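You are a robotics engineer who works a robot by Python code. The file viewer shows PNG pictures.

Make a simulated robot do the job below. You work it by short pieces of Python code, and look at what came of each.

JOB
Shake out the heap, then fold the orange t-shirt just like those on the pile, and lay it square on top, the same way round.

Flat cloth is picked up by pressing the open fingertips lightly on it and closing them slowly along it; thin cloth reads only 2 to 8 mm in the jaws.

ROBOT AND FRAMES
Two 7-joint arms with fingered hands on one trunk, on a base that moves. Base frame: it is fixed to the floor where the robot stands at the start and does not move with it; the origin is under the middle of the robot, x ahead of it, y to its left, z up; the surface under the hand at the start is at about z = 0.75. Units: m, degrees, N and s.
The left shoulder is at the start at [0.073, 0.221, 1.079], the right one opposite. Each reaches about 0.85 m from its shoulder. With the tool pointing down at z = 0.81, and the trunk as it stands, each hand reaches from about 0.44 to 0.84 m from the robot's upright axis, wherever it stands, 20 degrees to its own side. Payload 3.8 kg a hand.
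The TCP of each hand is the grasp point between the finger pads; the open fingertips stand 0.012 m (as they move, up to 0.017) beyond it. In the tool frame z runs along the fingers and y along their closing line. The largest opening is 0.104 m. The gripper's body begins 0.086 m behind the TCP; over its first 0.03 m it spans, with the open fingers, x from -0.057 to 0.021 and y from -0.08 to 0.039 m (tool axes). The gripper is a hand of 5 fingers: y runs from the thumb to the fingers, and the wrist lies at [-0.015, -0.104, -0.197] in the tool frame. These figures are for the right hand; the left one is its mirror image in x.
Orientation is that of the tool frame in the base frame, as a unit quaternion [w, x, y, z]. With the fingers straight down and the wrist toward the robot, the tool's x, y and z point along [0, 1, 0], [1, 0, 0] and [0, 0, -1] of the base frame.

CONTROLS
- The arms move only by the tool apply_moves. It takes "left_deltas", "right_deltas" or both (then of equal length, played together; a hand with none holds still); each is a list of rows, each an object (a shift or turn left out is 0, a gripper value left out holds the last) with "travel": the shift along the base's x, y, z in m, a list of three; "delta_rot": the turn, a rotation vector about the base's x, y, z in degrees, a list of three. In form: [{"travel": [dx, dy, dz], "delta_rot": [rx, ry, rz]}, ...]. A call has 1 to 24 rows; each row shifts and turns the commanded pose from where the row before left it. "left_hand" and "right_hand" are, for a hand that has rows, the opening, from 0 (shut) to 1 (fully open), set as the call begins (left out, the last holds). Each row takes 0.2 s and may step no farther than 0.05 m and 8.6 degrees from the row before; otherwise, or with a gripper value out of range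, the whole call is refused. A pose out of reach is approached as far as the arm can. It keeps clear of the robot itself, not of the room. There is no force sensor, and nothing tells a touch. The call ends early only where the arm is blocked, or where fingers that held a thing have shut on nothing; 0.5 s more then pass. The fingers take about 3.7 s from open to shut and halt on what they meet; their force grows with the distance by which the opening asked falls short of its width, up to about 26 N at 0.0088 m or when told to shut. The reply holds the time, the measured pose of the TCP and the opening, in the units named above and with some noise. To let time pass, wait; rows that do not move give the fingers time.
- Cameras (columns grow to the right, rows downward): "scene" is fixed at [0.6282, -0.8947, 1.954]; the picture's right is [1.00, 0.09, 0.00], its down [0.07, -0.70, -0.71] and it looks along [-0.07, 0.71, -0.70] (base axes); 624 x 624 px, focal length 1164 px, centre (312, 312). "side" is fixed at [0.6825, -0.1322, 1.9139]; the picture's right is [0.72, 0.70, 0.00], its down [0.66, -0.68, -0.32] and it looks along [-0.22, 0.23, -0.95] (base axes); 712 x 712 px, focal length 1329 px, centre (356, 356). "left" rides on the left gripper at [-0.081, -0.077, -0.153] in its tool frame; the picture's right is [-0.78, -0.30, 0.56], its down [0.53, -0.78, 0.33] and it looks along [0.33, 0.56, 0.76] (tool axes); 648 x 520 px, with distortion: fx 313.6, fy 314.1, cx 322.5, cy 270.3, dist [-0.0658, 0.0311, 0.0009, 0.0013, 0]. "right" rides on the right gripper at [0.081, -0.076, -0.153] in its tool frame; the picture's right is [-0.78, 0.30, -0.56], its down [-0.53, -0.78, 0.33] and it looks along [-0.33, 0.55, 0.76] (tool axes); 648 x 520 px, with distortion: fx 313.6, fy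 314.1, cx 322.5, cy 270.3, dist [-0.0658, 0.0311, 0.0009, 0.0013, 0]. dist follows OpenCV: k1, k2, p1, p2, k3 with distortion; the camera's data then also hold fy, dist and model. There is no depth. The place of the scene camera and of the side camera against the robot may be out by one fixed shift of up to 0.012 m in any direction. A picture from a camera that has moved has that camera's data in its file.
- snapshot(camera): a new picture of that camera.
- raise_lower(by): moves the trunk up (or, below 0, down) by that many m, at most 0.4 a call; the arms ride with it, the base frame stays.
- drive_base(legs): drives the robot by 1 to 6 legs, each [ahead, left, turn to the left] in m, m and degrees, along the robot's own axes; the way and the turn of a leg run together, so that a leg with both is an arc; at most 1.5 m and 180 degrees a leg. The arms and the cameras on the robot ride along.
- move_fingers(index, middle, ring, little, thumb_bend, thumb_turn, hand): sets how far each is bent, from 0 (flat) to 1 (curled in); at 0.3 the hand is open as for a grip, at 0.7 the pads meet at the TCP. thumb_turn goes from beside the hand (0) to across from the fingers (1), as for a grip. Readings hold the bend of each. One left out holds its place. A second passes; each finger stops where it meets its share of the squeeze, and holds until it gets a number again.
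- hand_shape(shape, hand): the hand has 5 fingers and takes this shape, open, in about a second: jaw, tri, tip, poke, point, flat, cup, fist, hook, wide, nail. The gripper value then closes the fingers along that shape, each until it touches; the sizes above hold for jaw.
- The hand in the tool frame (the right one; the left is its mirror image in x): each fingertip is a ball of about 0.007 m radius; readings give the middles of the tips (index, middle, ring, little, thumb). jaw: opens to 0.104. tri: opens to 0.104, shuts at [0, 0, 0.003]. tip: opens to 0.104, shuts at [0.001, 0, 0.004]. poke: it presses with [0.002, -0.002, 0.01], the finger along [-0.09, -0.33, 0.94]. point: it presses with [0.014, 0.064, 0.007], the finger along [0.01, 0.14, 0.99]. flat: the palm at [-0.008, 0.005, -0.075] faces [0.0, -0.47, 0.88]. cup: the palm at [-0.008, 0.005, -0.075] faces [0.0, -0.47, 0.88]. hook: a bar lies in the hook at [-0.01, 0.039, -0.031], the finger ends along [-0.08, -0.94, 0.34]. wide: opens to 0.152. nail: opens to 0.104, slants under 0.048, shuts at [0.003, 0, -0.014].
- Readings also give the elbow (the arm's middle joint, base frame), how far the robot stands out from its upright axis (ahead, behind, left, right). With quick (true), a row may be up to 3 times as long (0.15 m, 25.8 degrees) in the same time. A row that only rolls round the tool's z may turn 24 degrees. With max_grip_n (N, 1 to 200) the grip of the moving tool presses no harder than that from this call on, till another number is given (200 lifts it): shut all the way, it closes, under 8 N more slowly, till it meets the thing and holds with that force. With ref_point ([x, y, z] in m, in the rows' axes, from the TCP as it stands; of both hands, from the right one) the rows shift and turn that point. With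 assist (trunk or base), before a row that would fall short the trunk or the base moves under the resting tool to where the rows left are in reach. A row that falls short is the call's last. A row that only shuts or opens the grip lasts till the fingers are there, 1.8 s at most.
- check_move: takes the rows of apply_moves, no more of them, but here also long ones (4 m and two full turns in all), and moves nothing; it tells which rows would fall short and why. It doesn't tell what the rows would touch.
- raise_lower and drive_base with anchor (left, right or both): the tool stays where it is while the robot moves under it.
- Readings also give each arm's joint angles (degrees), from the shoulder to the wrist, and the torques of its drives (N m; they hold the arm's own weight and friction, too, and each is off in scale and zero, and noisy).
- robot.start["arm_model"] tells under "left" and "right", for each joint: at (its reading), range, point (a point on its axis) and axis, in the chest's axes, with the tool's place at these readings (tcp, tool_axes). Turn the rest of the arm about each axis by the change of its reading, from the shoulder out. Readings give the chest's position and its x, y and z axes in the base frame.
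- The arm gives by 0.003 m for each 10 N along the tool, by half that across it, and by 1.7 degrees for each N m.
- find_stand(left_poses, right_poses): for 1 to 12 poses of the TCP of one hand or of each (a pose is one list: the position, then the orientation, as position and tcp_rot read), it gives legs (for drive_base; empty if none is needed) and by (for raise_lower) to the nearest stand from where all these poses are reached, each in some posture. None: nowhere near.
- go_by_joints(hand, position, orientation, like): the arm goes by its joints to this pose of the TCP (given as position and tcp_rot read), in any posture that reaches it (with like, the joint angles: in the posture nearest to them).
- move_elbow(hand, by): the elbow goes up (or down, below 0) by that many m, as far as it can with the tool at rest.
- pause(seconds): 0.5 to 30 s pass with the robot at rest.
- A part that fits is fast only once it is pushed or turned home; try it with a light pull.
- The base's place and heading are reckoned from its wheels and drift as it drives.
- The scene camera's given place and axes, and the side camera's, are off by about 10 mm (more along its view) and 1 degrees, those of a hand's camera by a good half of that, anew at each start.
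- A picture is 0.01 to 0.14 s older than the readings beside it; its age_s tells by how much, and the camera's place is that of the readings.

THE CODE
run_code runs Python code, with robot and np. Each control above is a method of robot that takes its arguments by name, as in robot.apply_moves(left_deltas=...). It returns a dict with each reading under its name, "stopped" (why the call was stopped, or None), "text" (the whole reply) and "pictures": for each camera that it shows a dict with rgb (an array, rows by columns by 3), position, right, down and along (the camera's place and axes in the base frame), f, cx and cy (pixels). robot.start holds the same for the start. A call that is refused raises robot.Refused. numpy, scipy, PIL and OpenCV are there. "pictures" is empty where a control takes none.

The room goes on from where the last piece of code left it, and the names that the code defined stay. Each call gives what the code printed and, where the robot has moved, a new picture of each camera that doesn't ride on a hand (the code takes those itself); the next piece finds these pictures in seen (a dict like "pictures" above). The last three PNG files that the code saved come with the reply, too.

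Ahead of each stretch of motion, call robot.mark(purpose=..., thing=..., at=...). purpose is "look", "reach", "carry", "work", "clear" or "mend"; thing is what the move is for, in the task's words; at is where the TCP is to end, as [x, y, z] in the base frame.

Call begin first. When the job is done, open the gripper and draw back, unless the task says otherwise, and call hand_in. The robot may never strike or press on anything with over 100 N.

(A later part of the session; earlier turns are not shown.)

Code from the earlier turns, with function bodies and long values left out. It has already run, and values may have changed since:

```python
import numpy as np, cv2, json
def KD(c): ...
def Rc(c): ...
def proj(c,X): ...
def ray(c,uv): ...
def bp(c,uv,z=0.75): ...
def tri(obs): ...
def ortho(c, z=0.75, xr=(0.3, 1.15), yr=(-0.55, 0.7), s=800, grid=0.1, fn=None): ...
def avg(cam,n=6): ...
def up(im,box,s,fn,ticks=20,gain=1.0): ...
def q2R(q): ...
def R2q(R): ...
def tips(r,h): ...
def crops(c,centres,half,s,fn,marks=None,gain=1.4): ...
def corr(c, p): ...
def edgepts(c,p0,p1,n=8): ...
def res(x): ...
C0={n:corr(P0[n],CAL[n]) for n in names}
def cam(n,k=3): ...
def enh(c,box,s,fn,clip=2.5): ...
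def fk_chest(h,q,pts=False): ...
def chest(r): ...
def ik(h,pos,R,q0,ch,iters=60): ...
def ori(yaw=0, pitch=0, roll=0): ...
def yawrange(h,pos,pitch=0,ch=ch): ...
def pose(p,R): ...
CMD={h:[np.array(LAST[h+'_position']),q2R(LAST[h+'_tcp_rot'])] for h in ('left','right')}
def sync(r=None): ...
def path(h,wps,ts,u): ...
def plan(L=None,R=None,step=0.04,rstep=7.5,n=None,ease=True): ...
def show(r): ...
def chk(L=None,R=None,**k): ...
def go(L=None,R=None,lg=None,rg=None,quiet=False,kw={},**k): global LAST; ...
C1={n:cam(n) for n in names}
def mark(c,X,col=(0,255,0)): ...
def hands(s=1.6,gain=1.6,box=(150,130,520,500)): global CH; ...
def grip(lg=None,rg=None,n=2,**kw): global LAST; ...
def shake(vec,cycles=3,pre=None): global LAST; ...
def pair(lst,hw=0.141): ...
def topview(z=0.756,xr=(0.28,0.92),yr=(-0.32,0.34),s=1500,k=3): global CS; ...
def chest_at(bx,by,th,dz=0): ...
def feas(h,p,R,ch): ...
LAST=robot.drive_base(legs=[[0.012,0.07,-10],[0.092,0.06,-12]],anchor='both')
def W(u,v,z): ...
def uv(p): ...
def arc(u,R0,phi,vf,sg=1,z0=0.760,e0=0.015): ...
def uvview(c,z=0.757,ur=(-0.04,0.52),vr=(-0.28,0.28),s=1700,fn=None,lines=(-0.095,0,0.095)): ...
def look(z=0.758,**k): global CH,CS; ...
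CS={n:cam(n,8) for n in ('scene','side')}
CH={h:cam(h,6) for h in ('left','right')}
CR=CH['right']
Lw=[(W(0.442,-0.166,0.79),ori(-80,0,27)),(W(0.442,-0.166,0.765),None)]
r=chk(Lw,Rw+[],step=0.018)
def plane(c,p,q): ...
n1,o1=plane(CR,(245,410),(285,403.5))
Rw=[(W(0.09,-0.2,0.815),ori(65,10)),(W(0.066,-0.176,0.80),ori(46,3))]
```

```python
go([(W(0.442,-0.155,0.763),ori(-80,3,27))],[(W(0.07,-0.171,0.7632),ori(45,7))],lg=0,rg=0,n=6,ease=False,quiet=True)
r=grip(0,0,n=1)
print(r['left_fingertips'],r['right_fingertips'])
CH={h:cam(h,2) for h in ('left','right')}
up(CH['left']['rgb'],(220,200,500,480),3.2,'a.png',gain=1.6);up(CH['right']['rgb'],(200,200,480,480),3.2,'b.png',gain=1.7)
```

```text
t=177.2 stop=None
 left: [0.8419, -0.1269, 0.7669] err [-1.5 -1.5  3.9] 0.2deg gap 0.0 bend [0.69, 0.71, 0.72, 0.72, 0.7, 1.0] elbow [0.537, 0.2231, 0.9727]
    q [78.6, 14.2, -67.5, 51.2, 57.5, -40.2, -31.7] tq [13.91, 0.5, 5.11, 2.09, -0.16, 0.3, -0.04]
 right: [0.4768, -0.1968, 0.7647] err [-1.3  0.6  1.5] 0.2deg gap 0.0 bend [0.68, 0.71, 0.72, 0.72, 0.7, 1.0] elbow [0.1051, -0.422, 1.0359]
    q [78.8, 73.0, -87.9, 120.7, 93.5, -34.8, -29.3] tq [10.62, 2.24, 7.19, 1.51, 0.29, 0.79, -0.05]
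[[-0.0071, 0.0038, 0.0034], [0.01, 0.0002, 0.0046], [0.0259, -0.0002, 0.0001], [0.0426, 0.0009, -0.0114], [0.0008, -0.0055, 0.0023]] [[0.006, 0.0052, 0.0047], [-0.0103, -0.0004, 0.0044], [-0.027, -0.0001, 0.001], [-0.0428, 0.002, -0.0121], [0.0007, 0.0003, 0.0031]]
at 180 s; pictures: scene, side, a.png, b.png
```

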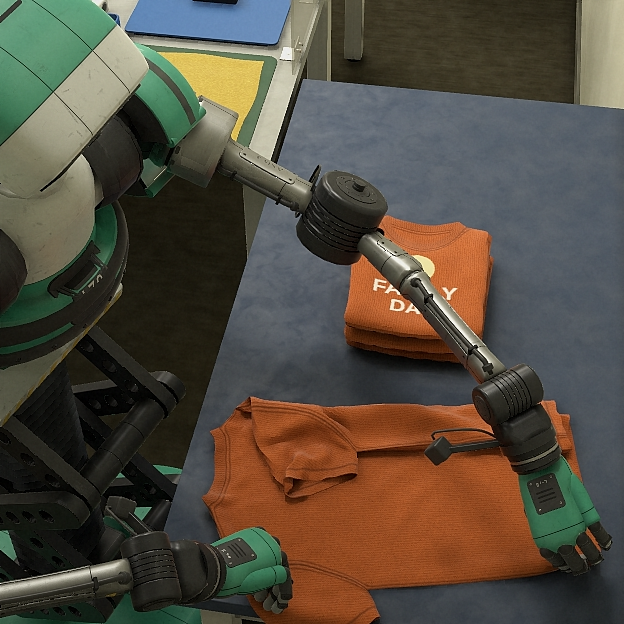

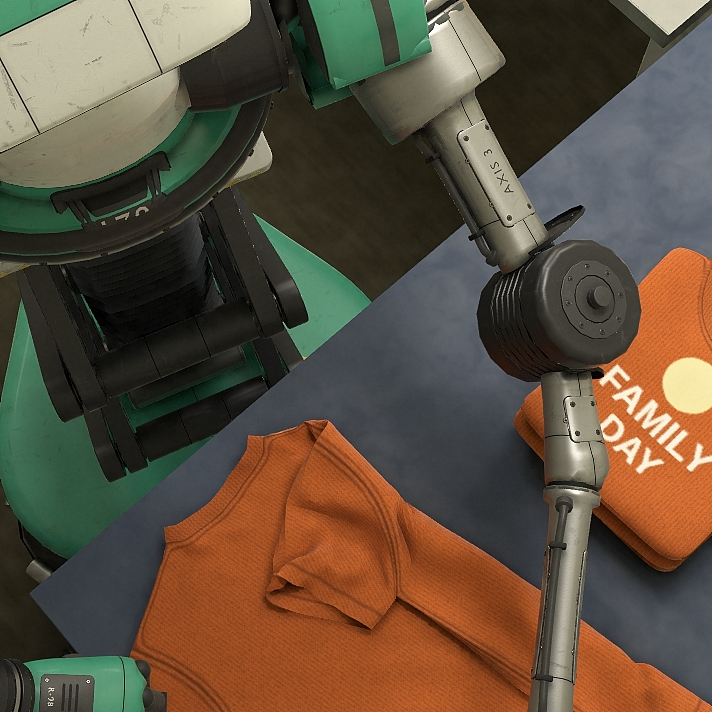

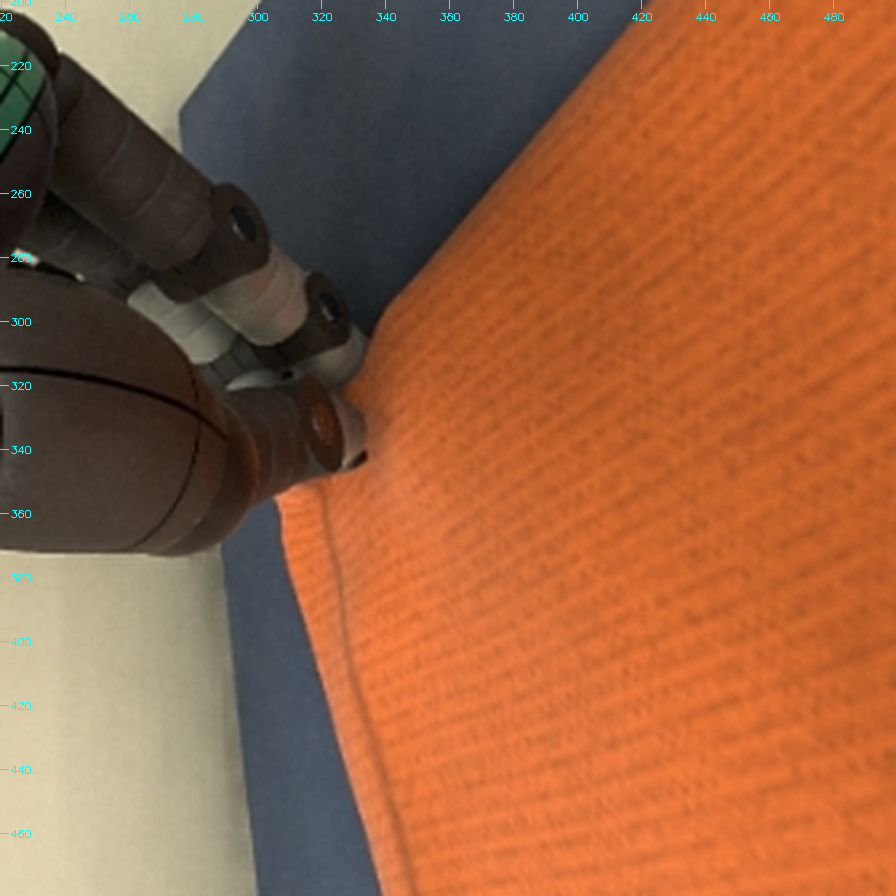

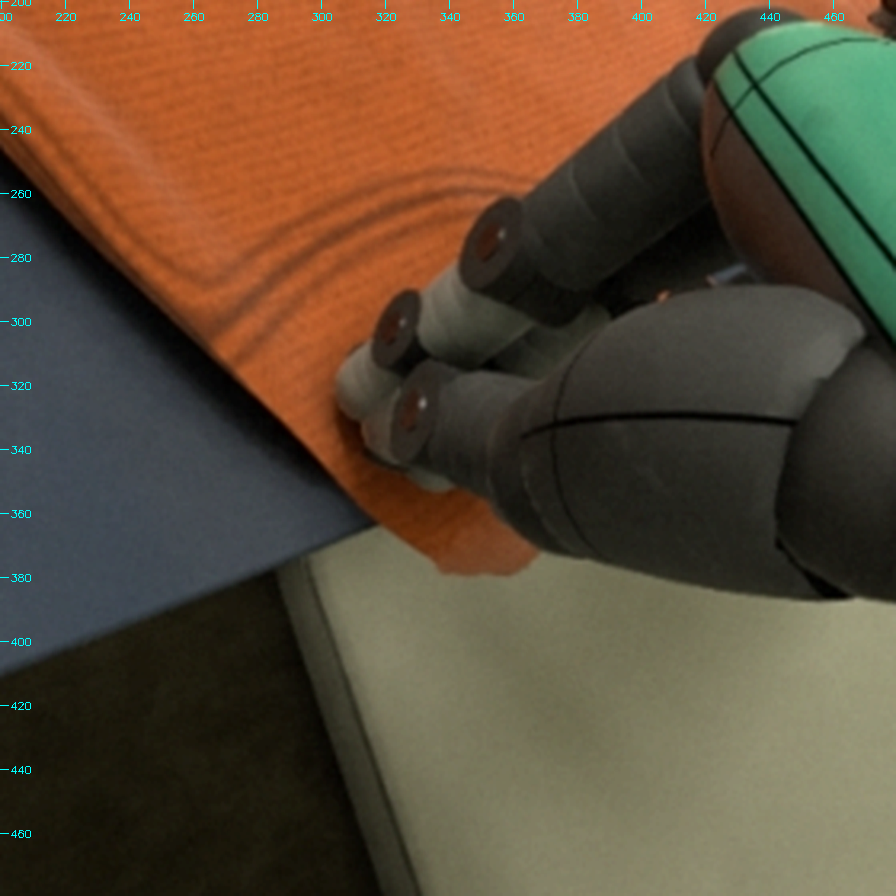

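```python
robot.mark(purpose='mend',thing='orange t-shirt (pinch the right sleeve again)',at=W(0.064,-0.17,0.76).tolist())
go(None,[(W(0.066,-0.17,0.771),ori(42,5))],rg=0.36,n=2,quiet=True)
grip(None,0.36,n=1)
go(None,[(W(0.064,-0.169,0.7595),ori(42,5))],n=3)
print([(uv(p),round(p[2],4)) for p in tips(LAST,'right')])
CH['right']=cam('right',2);up(CH['right']['rgb'],(200,200,480,480),3.2,'b.png',gain=1.7)
```

```text
t=181.7 stop=None
 left: [0.8421, -0.127, 0.7668] err [-1.3 -1.6  3.8] 0.1deg gap 0.0 bend [0.69, 0.71, 0.72, 0.72, 0.7, 1.0] elbow [0.537, 0.2231, 0.9727]
    q [78.6, 14.2, -67.5, 51.1, 57.5, -40.2, -31.8] tq [13.7, 0.46, 5.14, 2.3, -0.22, 0.33, 0.0]
 right: [0.4721, -0.1967, 0.7727] err [-1.9  0.4  1.7] 0.3deg gap 0.0367 bend [0.56, 0.56, 0.56, 0.56, 0.55, 1.0] elbow [0.1019, -0.422, 1.04]
    q [80.2, 73.9, -87.9, 123.6, 87.0, -36.8, -19.7] tq [10.43, 1.21, 7.09, 1.04, 0.22, 0.86, -0.13]
t=182.7 stop=None
 left: [0.8421, -0.127, 0.7668] err [-1.3 -1.6  3.8] 0.1deg gap 0.0 bend [0.69, 0.71, 0.72, 0.72, 0.7, 1.0] elbow [0.5369, 0.2239, 0.9721]
    q [78.8, 14.4, -67.5, 51.6, 57.4, -40.4, -31.5] tq [13.7, 0.1, 5.28, 2.05, -0.18, 0.47, -0.06]
 right: [0.4703, -0.196, 0.7611] err [-1.5  0.4  1.6] 0.3deg gap 0.0367 bend [0.56, 0.56, 0.56, 0.55, 0.55, 1.0] elbow [0.1039, -0.4229, 1.041]
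    q [82.9, 73.7, -92.6, 123.3, 86.3, -34.5, -19.6] tq [10.13, 2.45, 7.26, 1.84, 0.25, 0.92, -0.12]
[((0.0801, -0.1494), np.float64(0.7592)), ((0.0914, -0.1631), np.float64(0.7594)), ((0.0994, -0.1771), np.float64(0.7638)), ((0.1091, -0.1888), np.float64(0.7754)), ((0.0412, -0.1821), np.float64(0.7565))]
at 183 s; pictures: scene, side, b.png
```

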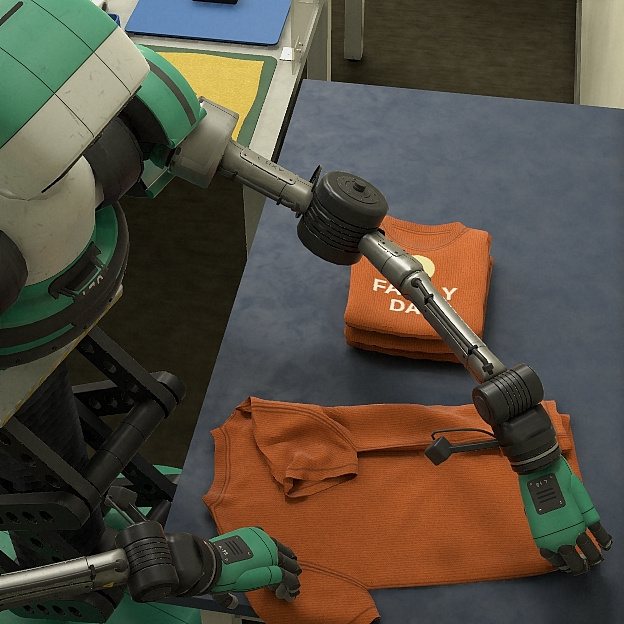

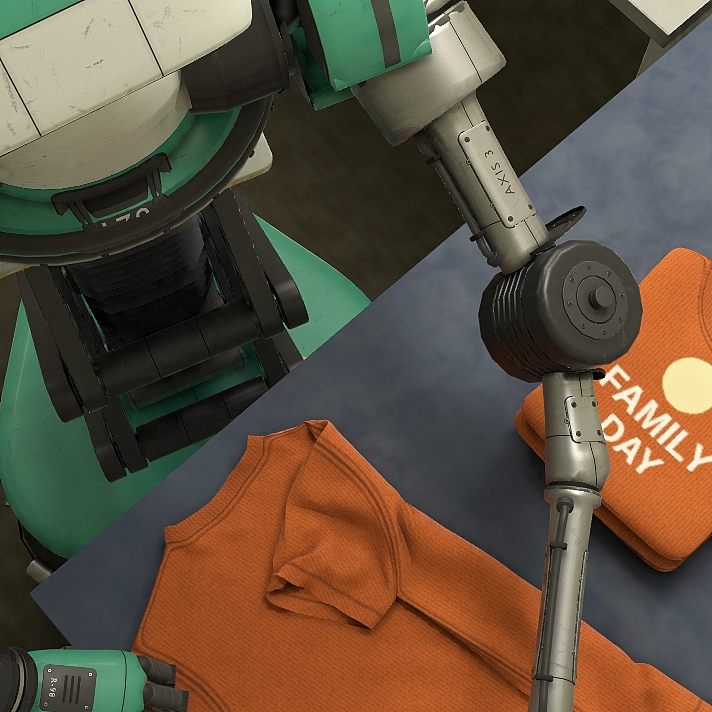

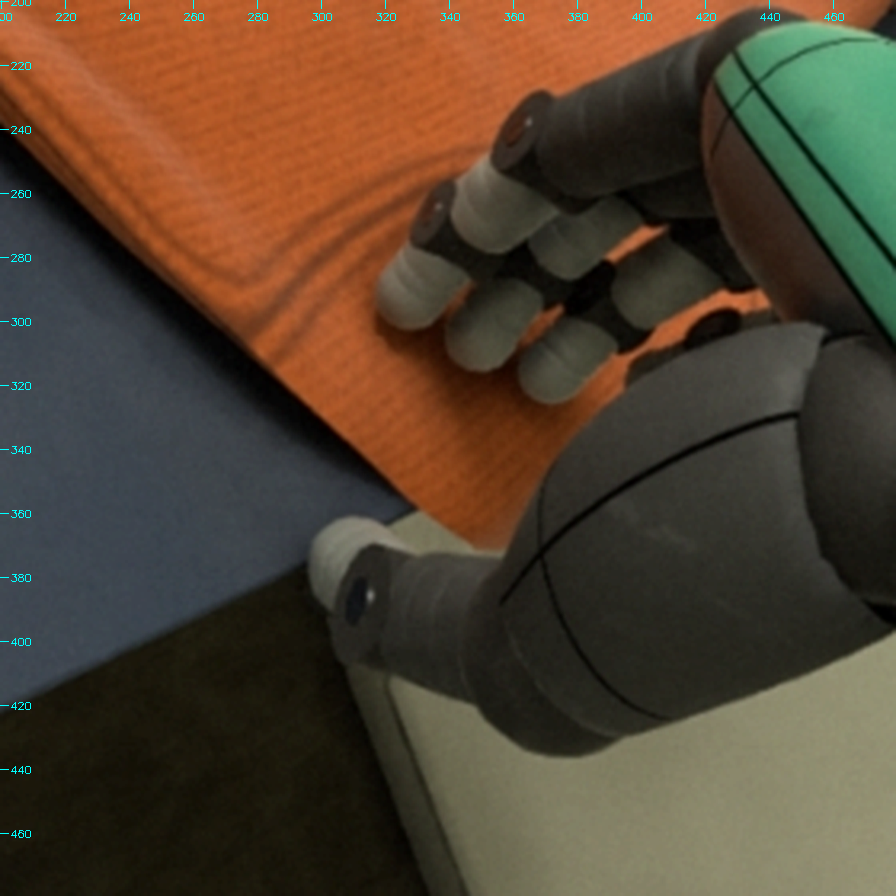

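```python
def zerr(h,r=None): r=r or LAST;return r[h+'_position'][2]-CMD[h][0][2]
def touch(hs,dz=0.002,thr=0.0008,nmax=5,base=None):
    base=base or {h:zerr(h) for h in hs};act=list(hs)
    for i in range(nmax):
        go(**{('L' if h=='left' else 'R'):[(CMD[h][0]-[0,0,dz],None)] for h in act},n=1,quiet=True)
        for h in list(act):
            e=zerr(h)-base[h];print(h,round(CMD[h][0][2],4),round(e*1000,1),LAST[h+'_joint torques'],LAST[h+'_bend'])
            if e>thr: act.remove(h)
        if not act: break
touch(['right'],dz=0.0025,nmax=3)
print([(uv(p),round(p[2],4)) for p in tips(LAST,'right')])
CH['right']=cam('right',2);up(CH['right']['rgb'],(200,200,480,480),3.2,'b.png',gain=1.7)
```

```text
right 0.757 1.0 [9.42, 1.23, 6.37, 0.95, 0.07, 0.79, -0.12] [0.56, 0.56, 0.56, 0.55, 0.55, 1.0]
[((0.0803, -0.149), np.float64(0.7575)), ((0.0913, -0.163), np.float64(0.7579)), ((0.0992, -0.177), np.float64(0.7622)), ((0.1089, -0.1887), np.float64(0.7738)), ((0.041, -0.1819), np.float64(0.755))]
at 183 s; pictures: scene, side, b.png
```

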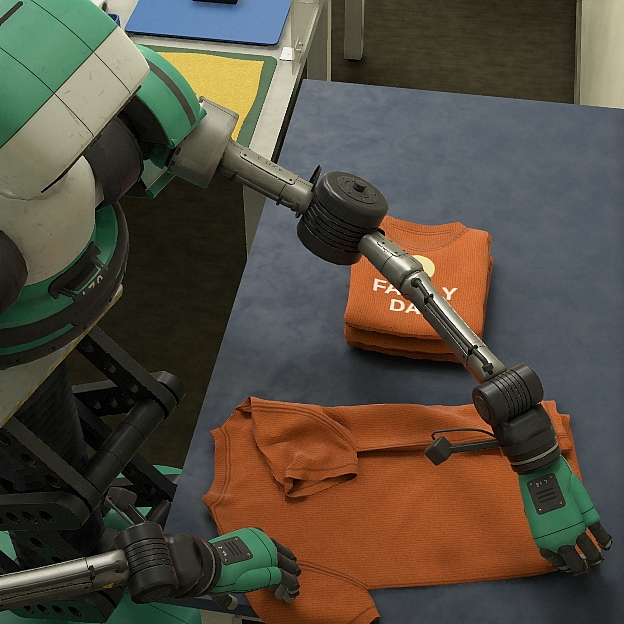

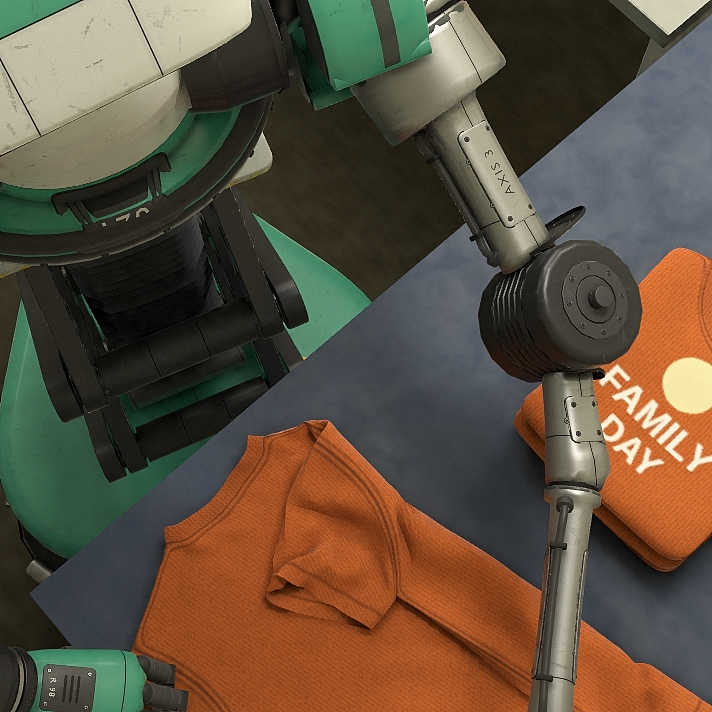

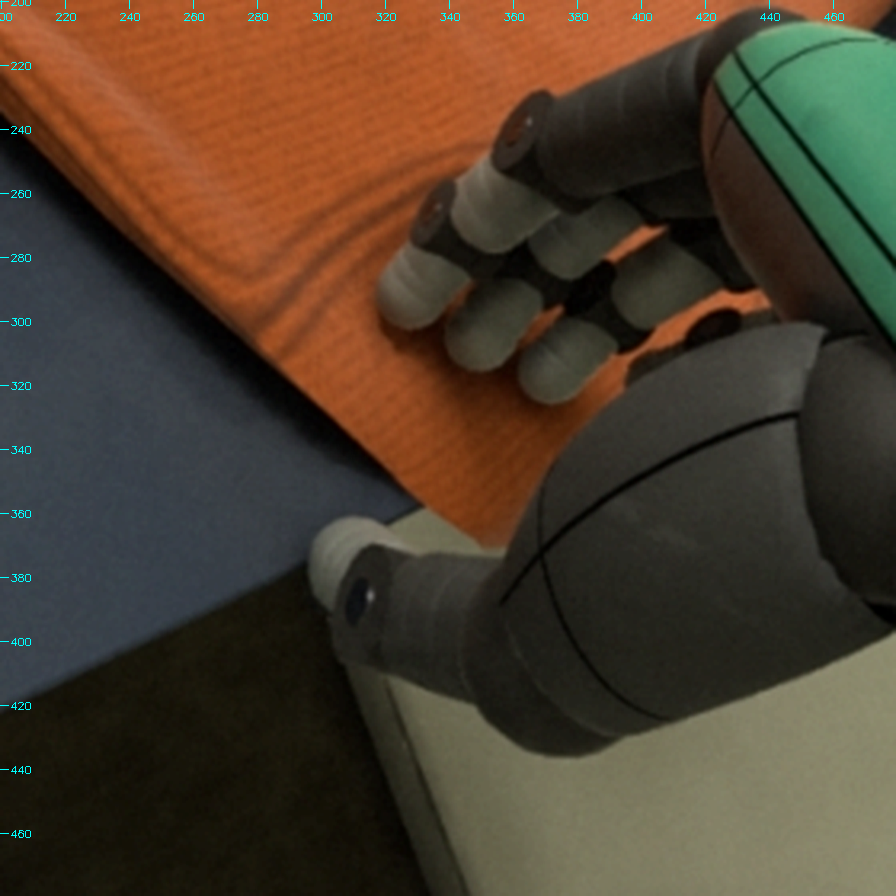

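```python
go(None,[(W(0.068,-0.166,0.7555),ori(42,3))],rg=0,n=6,ease=False,quiet=True)
r=grip(None,0,n=1);print(r['right_fingertips'])
CH['right']=cam('right',1);up(CH['right']['rgb'],(200,200,480,480),3.2,'c.png',gain=1.7)
robot.mark(purpose='work',thing='orange t-shirt (fold the right side in)',at=W(0.066,-0.015,0.785).tolist())
go([(W(0.441,-0.149,0.787),ori(-80,5,26))],[(W(0.066,-0.159,0.787),ori(50,0))],n=3)
CH={h:cam(h,1) for h in ('left','right')}
up(CH['left']['rgb'],(220,200,500,480),3.2,'a.png',gain=1.6);up(CH['right']['rgb'],(200,200,480,480),3.2,'b.png',gain=1.7)
```

```text
t=185.9 stop=None
 left: [0.842, -0.1275, 0.7667] err [-1.4 -2.1  3.7] 0.2deg gap 0.0 bend [0.7, 0.71, 0.72, 0.72, 0.7, 1.0] elbow [0.5369, 0.2239, 0.9721]
    q [78.8, 14.4, -67.5, 51.5, 57.4, -40.3, -31.5] tq [13.68, 0.1, 5.2, 2.67, -0.19, 0.36, 0.05]
 right: [0.4743, -0.1968, 0.7592] err [-1.  -4.   3.7] 0.6deg gap 0.0005 bend [0.73, 0.72, 0.72, 0.72, 0.63, 1.0] elbow [0.1139, -0.4219, 1.039]
    q [83.4, 71.7, -92.3, 122.4, 84.1, -36.9, -17.0] tq [8.43, -2.22, 5.11, 3.92, 1.08, 0.97, 0.28]
[[0.0057, -0.0039, 0.0002], [-0.0091, -0.0001, 0.002], [-0.028, 0.0001, -0.0005], [-0.0432, 0.0015, -0.0122], [-0.0052, -0.0158, 0.0014]]
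t=188.6 stop=None
 left: [0.8411, -0.1213, 0.7873] err [-0.4 -1.7  0.3] 0.2deg gap 0.0 bend [0.69, 0.71, 0.72, 0.72, 0.7, 1.0] elbow [0.5413, 0.2401, 0.974]
    q [78.9, 17.6, -66.0, 56.6, 58.2, -42.1, -30.3] tq [15.88, -0.26, 7.02, 3.37, -0.19, 0.87, 0.04]
 right: [0.4706, -0.1856, 0.7887] err [-1.7  0.6  1.7] 0.3deg gap 0.0 bend [0.71, 0.71, 0.72, 0.72, 0.67, 1.0] elbow [0.1251, -0.423, 1.044]
    q [86.7, 69.9, -89.4, 122.6, 92.2, -46.0, -24.8] tq [10.7, 0.93, 7.34, 0.96, 0.28, 0.74, -0.04]
at 189 s; pictures: scene, side, c.png, a.png, b.png
```

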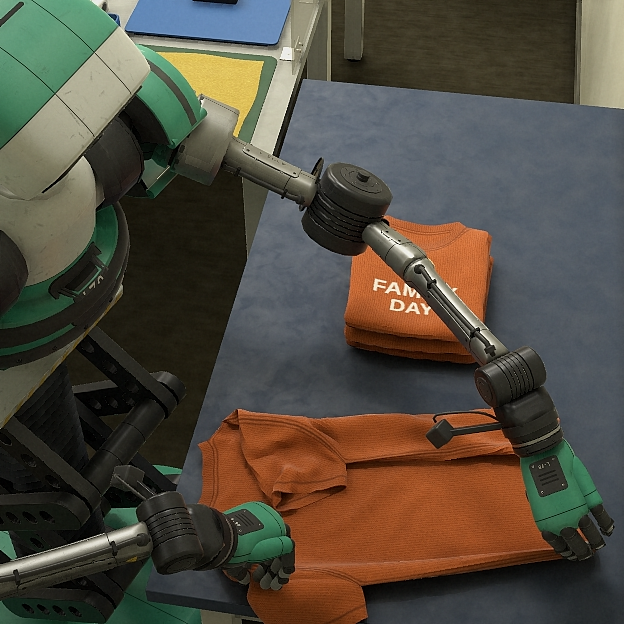

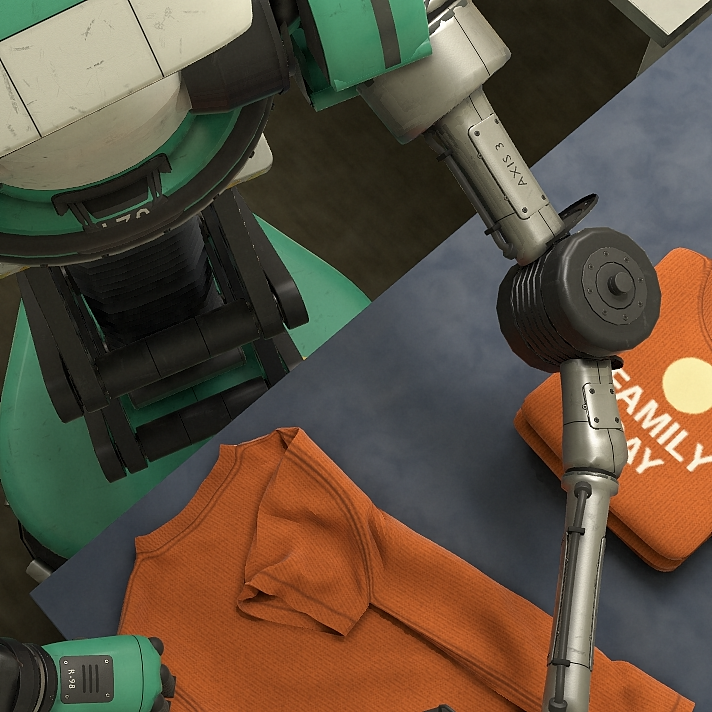

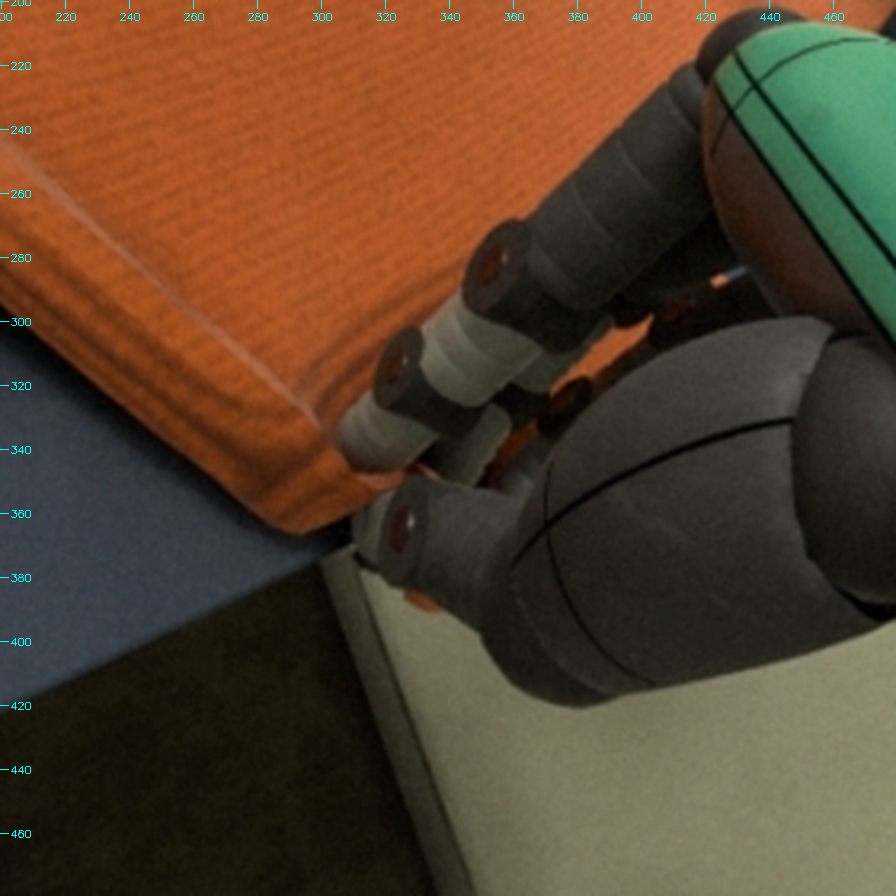

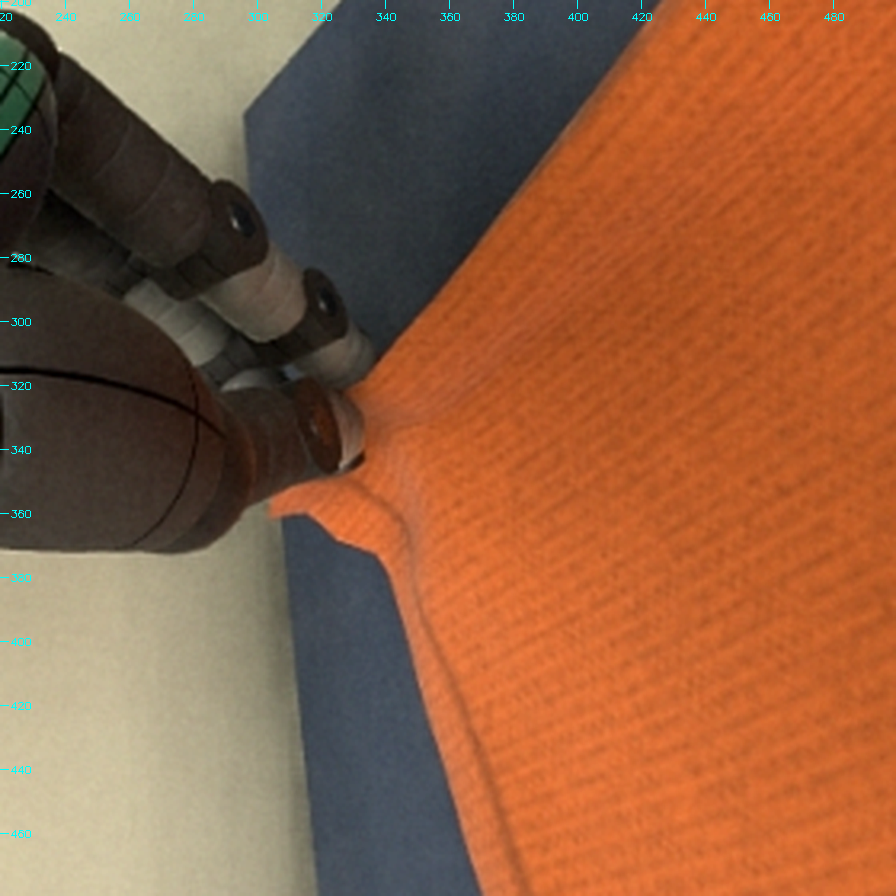

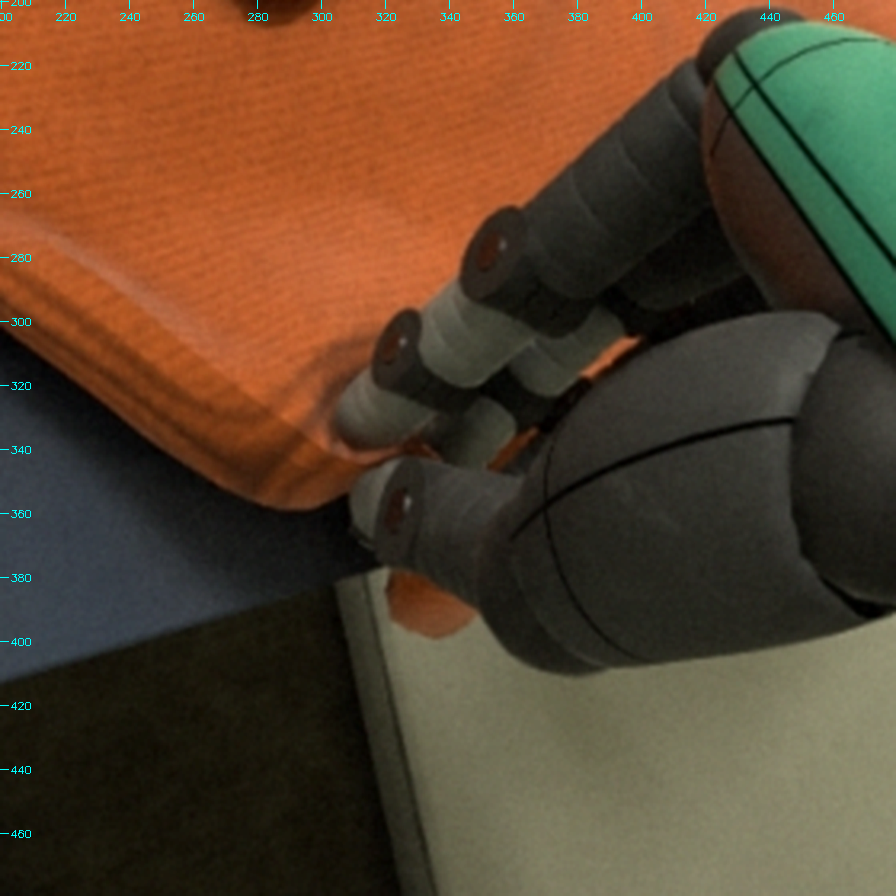

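```python
print(CMD)
look(0.76)
```

```text
{'left': [array([ 0.84146367, -0.11957957,  0.787     ]), array([[ 0.87850485,  0.17298739,  0.44531404],
       [ 0.19370007, -0.98106026, -0.00102263],
       [ 0.43670301,  0.08715574, -0.89537386]])], 'right': [array([ 0.47229107, -0.18618731,  0.787     ]), array([[-7.66044443e-01,  6.42787610e-01,  3.26021370e-18],
       [ 6.42787610e-01,  7.66044443e-01, -1.18662074e-18],
       [-3.26021370e-18,  1.18662074e-18, -1.00000000e+00]])]}
at 189 s; pictures: a.png, b.png, c.png
```

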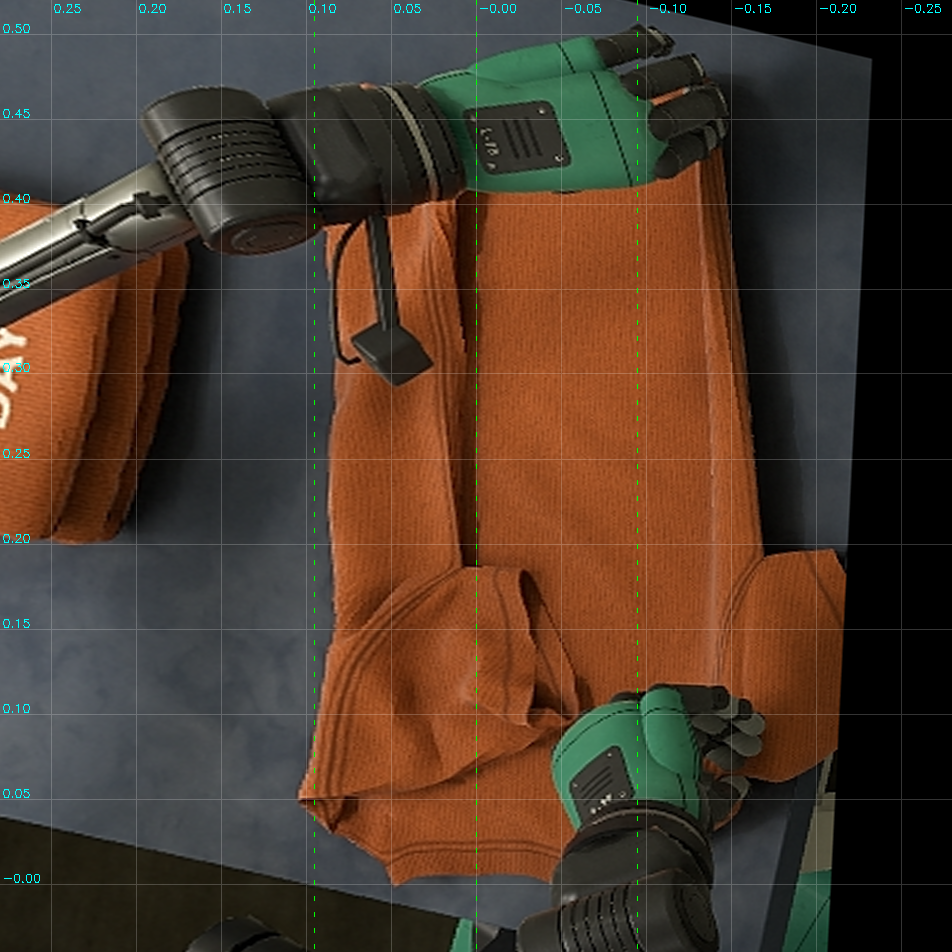

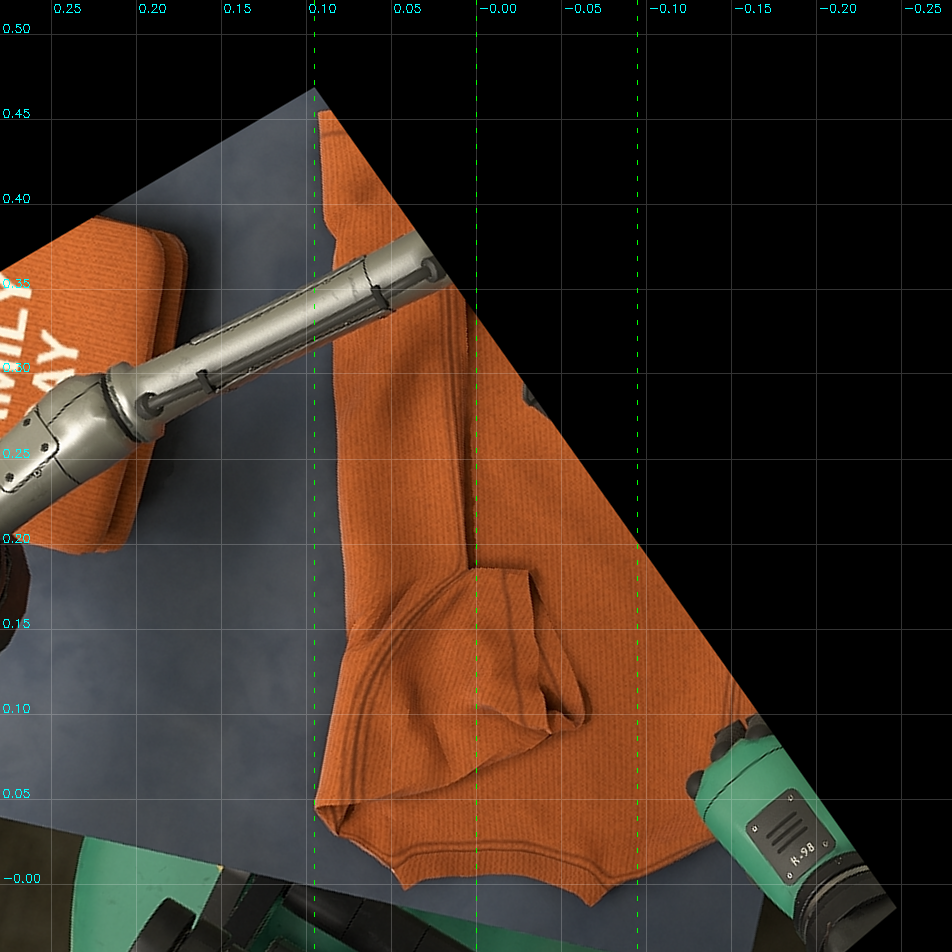

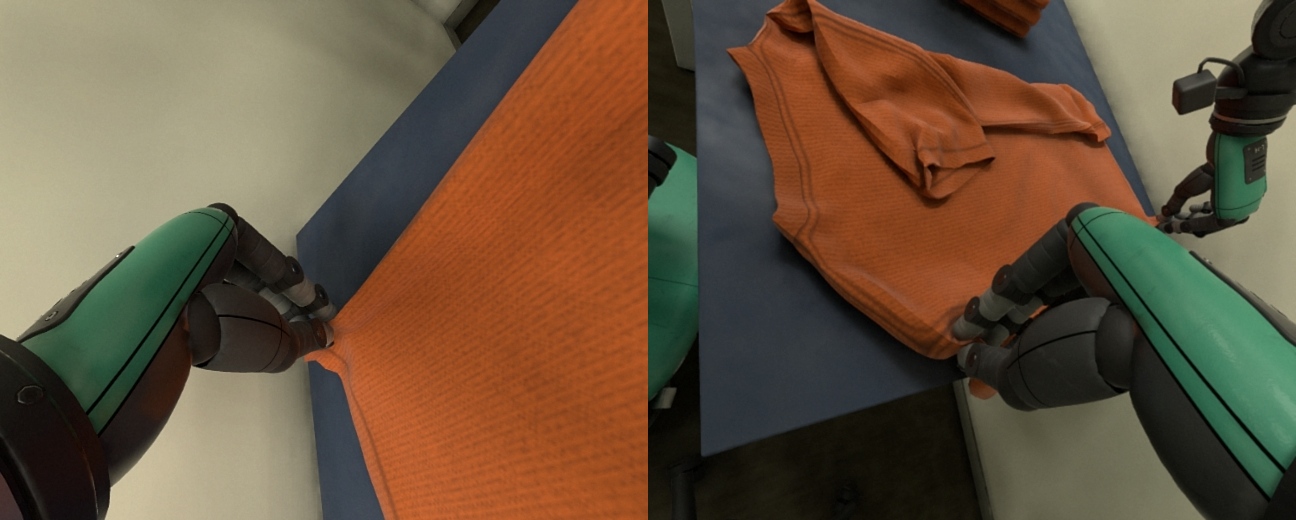

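```python
up(CH['right']['rgb'],(60,130,420,450),3,'a.png',gain=1.5)
up(CS['scene']['rgb'],(20,100,330,400),3,'b.png',gain=1.3)
c=CH['right']
for name,p,z in (('collarL',(80,49),0.757),('collarR',(127,220),0.757),('shoulder?',(290,357),0.775),('shoulder?',(290,357),0.78)):
    q=bp(c,p,z);print(name,uv(q))
print(tips(LAST,'right'),[uv(t) for t in tips(LAST,'right')])
print(LAST['text'])
```

```text
Traceback (most recent call last):
  File "code67", line 5, in <module>
    q=bp(c,p,z);print(name,uv(q))
                           ~~^^^
  File "code49", line 4, in uv
    def uv(p): d=np.array([p[0],p[1],0])-O;return round(float(d@U),4),round(float(d@V),4)
                                ~^^^
IndexError: index 1 is out of bounds for axis 0 with size 1
at 189 s; pictures: a.png, b.png
```

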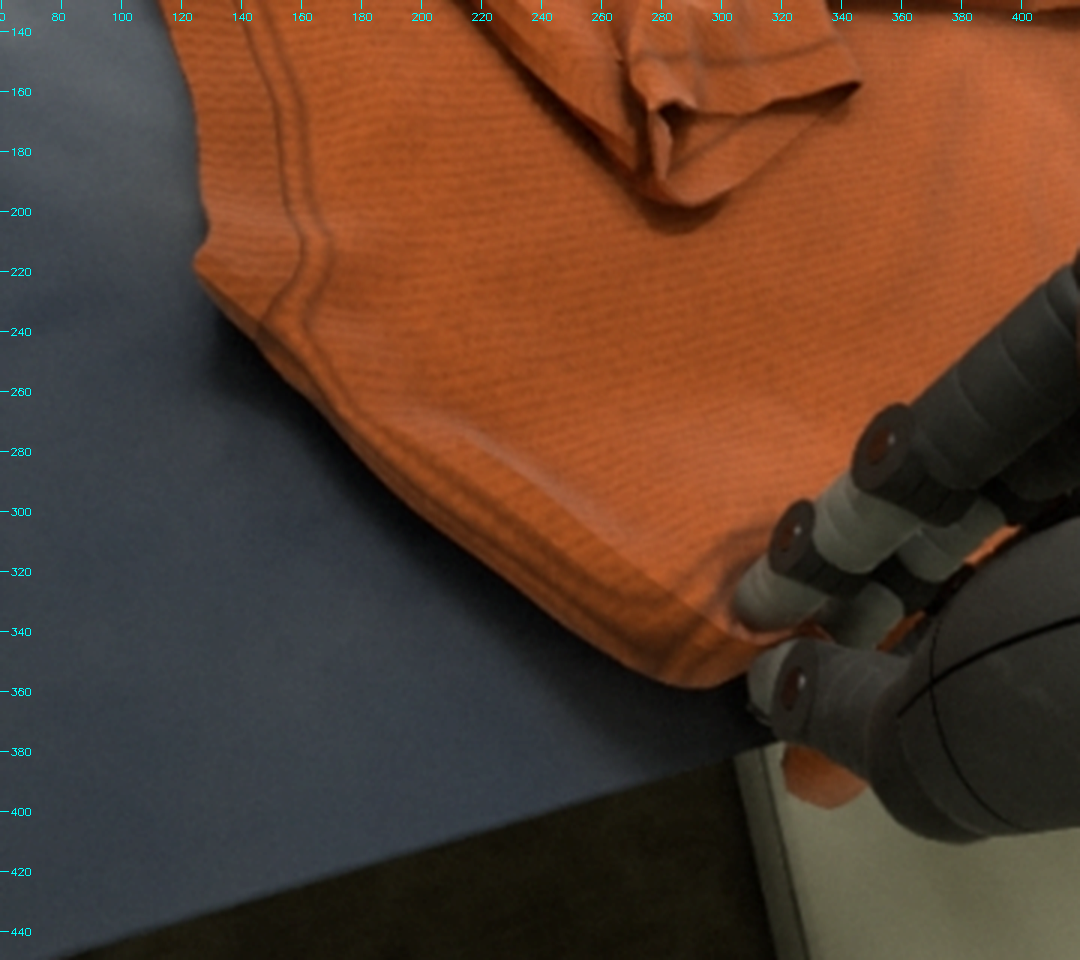

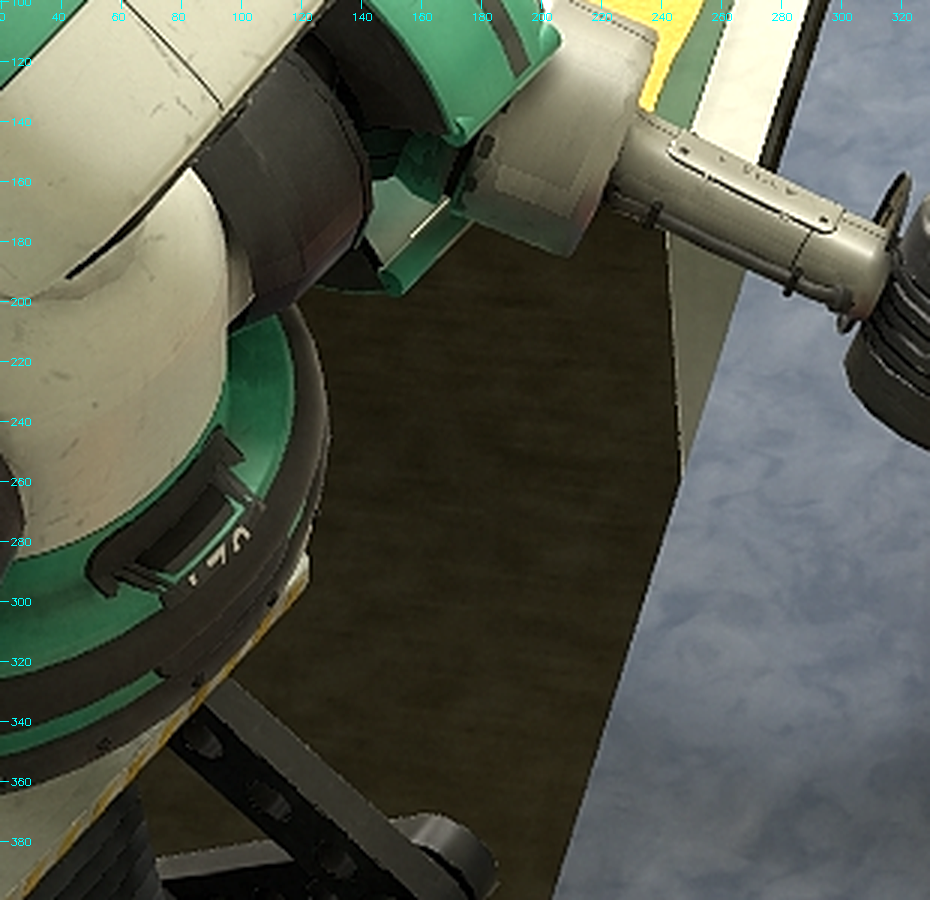

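```python
def B(c,p,z): return np.array(bp(c,p,z)).reshape(-1)
c=CH['right']
for name,p,z in (('collarL',(80,49),0.757),('collarR',(125,218),0.757),('collarR',(125,218),0.765),('shoulder?',(285,357),0.77),('shoulder?',(285,357),0.78),('shoulder?',(285,357),0.79)):
    q=B(c,p,z);print(name,z,uv(q))
print([uv(t)+(round(t[2],4),) for t in tips(LAST,'right')])
print([uv(t)+(round(t[2],4),) for t in tips(LAST,'left')])
print(LAST['text'])
up(CS['scene']['rgb'],(230,280,624,560),2.6,'b.png',gain=1.3)
up(CH['left']['rgb'],(200,200,500,520),3,'a.png',gain=1.5)
```

```text
collarL 0.757 (-0.0007, 0.055)
collarR 0.757 (-0.0072, -0.0594)
collarR 0.765 (-0.0088, -0.0633)
shoulder? 0.77 (0.0448, -0.1625)
shoulder? 0.78 (0.0394, -0.1615)
shoulder? 0.79 (0.0341, -0.1605)
[(0.0604, -0.1544, np.float64(0.7847)), (0.0737, -0.1667, np.float64(0.7828)), (0.0829, -0.1792, np.float64(0.7893)), (0.0939, -0.1897, np.float64(0.801)), (0.0581, -0.1686, np.float64(0.7859))]
[(0.4372, -0.1566, np.float64(0.7802)), (0.4525, -0.1507, np.float64(0.787)), (0.4637, -0.1489, np.float64(0.7985)), (0.4737, -0.1483, np.float64(0.8162)), (0.4437, -0.1445, np.float64(0.7837))]
time: 188.6
left_position: [0.8411, -0.1213, 0.7873]
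left_tcp_rot: [0.021, 0.969, 0.095, 0.227]
left_finger_gap: 0.0
left_shape: jaw
left_bend: [0.69, 0.71, 0.72, 0.72, 0.7, 1.0]
left_fingertips: [[-0.0063, 0.0053, 0.0054], [0.0108, 0.0003, 0.0056], [0.0259, -0.0002, 0.0001], [0.0426, 0.0009, -0.0114], [0.0018, -0.0063, 0.0043]]
left_joint angles: [78.9, 17.6, -66.0, 56.6, 58.2, -42.1, -30.3]
left_joint torques: [15.88, -0.26, 7.02, 3.37, -0.19, 0.87, 0.04]
left_elbow: [0.5413, 0.2401, 0.974]
right_position: [0.4706, -0.1856, 0.7887]
right_tcp_rot: [0.002, 0.343, 0.939, 0.001]
right_finger_gap: 0.0
right_shape: jaw
right_bend: [0.71, 0.71, 0.72, 0.72, 0.67, 1.0]
right_fingertips: [[0.0055, -0.0006, 0.004], [-0.0125, 0.0014, 0.0059], [-0.028, 0.0001, -0.0005], [-0.0432, 0.0015, -0.0122], [-0.0037, -0.0116, 0.0028]]
right_joint angles: [86.7, 69.9, -89.4, 122.6, 92.2, -46.0, -24.8]
right_joint torques: [10.7, 0.93, 7.34, 0.96, 0.28, 0.74, -0.04]
right_elbow: [0.1251, -0.423, 1.044]
left joints allow a turn about the tool's z of: [30.0, -110.0]
right joints allow a turn about the tool's z of: [160.0, -170.0]
trunk travel left (down, up): [-0.165, 0.291]
robot x, y, heading: [0.1198, 0.1024, -21.4]
stands out: [0.79, 0.37, 0.36, 0.55]
chest position: [0.1527, 0.088, 1.0878]
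chest axes: [[0.9072, -0.3579, -0.2211], [0.367, 0.9302, 0.0001], [0.2056, -0.0813, 0.9753]]
at 189 s; pictures: b.png, a.png
```

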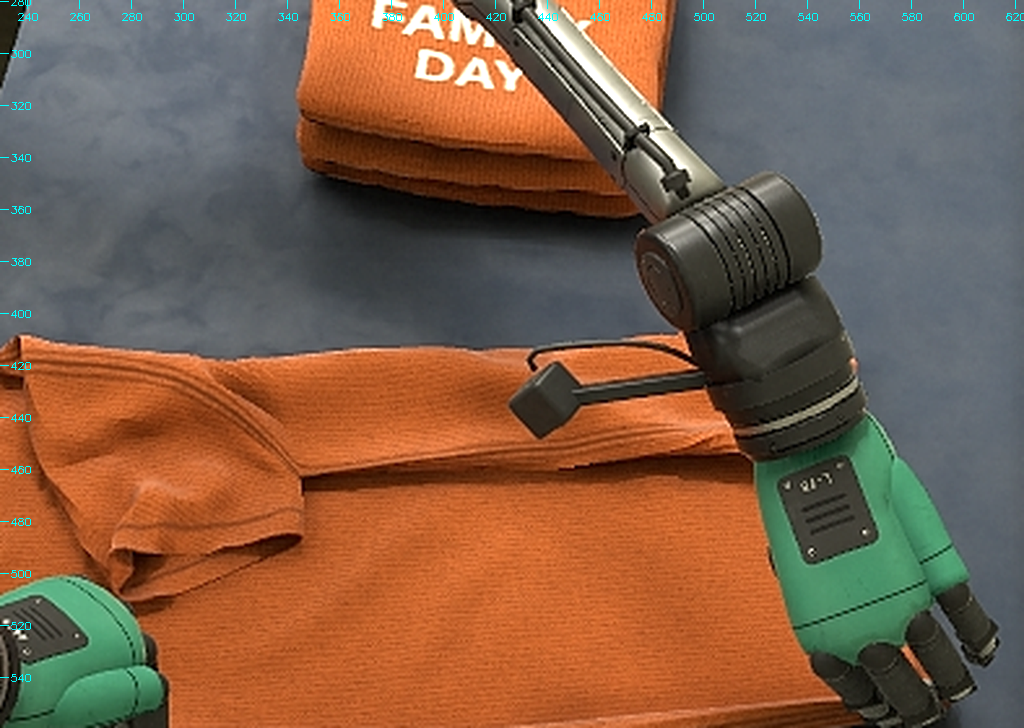

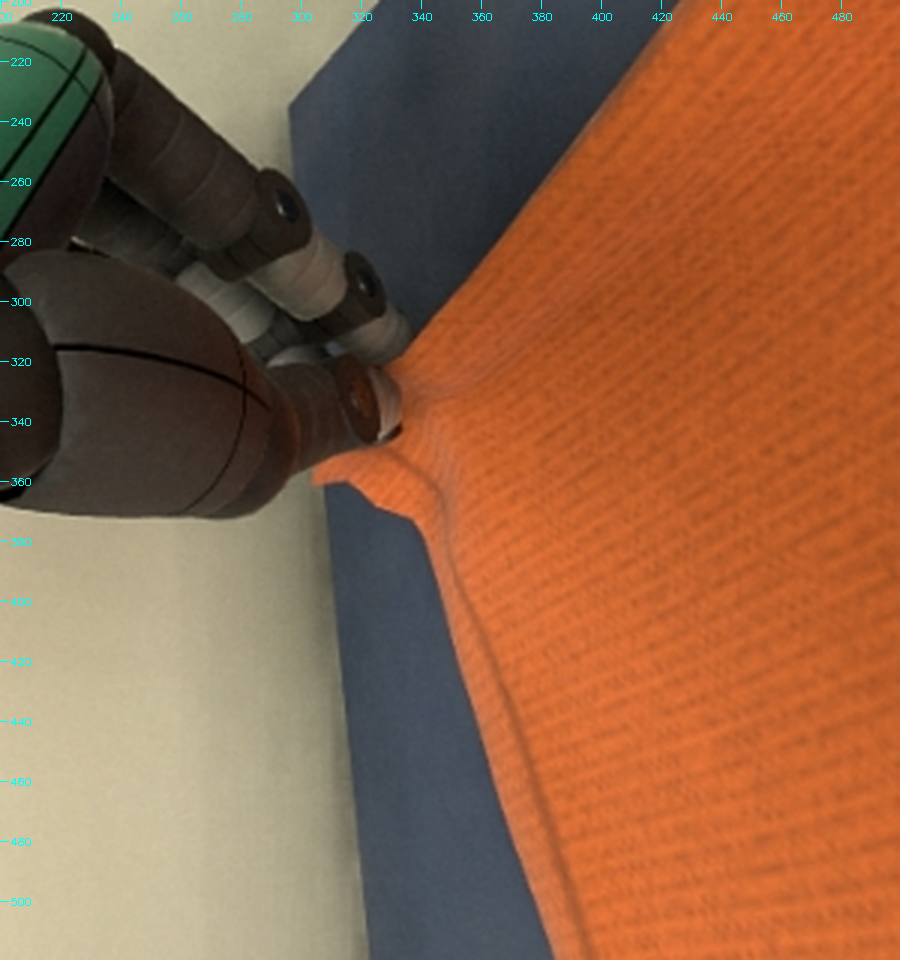

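```python
Lw=[(W(0.441,-0.132,0.803),ori(-80,10,26)),(W(0.441,-0.105,0.811),ori(-80,17,26)),(W(0.441,-0.075,0.804),ori(-80,24,26)),(W(0.441,-0.052,0.786),ori(-80,28,26))]
Rw=[(W(0.066,-0.140,0.805),ori(63,-3)),(W(0.066,-0.110,0.815),ori(80,-8)),(W(0.066,-0.078,0.809),ori(97,-14)),(W(0.066,-0.055,0.792),ori(110,-18))]
r=chk(Lw,Rw);print(r['text'])
```

```text
9 rows: every row is in reach
left fingertips at the last pose, as now bent (base frame): [[0.824, -0.033, 0.783], [0.838, -0.023, 0.788], [0.85, -0.015, 0.796], [0.857, -0.006, 0.813], [0.829, -0.02, 0.782]]
right fingertips at the last pose, as now bent (base frame): [[0.45, -0.087, 0.791], [0.467, -0.079, 0.788], [0.482, -0.073, 0.794], [0.494, -0.063, 0.804], [0.463, -0.093, 0.794]]
every row is in reach
left fingertips at the last pose, as now bent (base frame): [[0.824, -0.033, 0.783], [0.838, -0.023, 0.788], [0.85, -0.015, 0.796], [0.857, -0.006, 0.813], [0.829, -0.02, 0.782]]
right fingertips at the last pose, as now bent (base frame): [[0.45, -0.087, 0.791], [0.467, -0.079, 0.788], [0.482, -0.073, 0.794], [0.494, -0.063, 0.804], [0.463, -0.093, 0.794]]
at 189 s; pictures: scene, side
```

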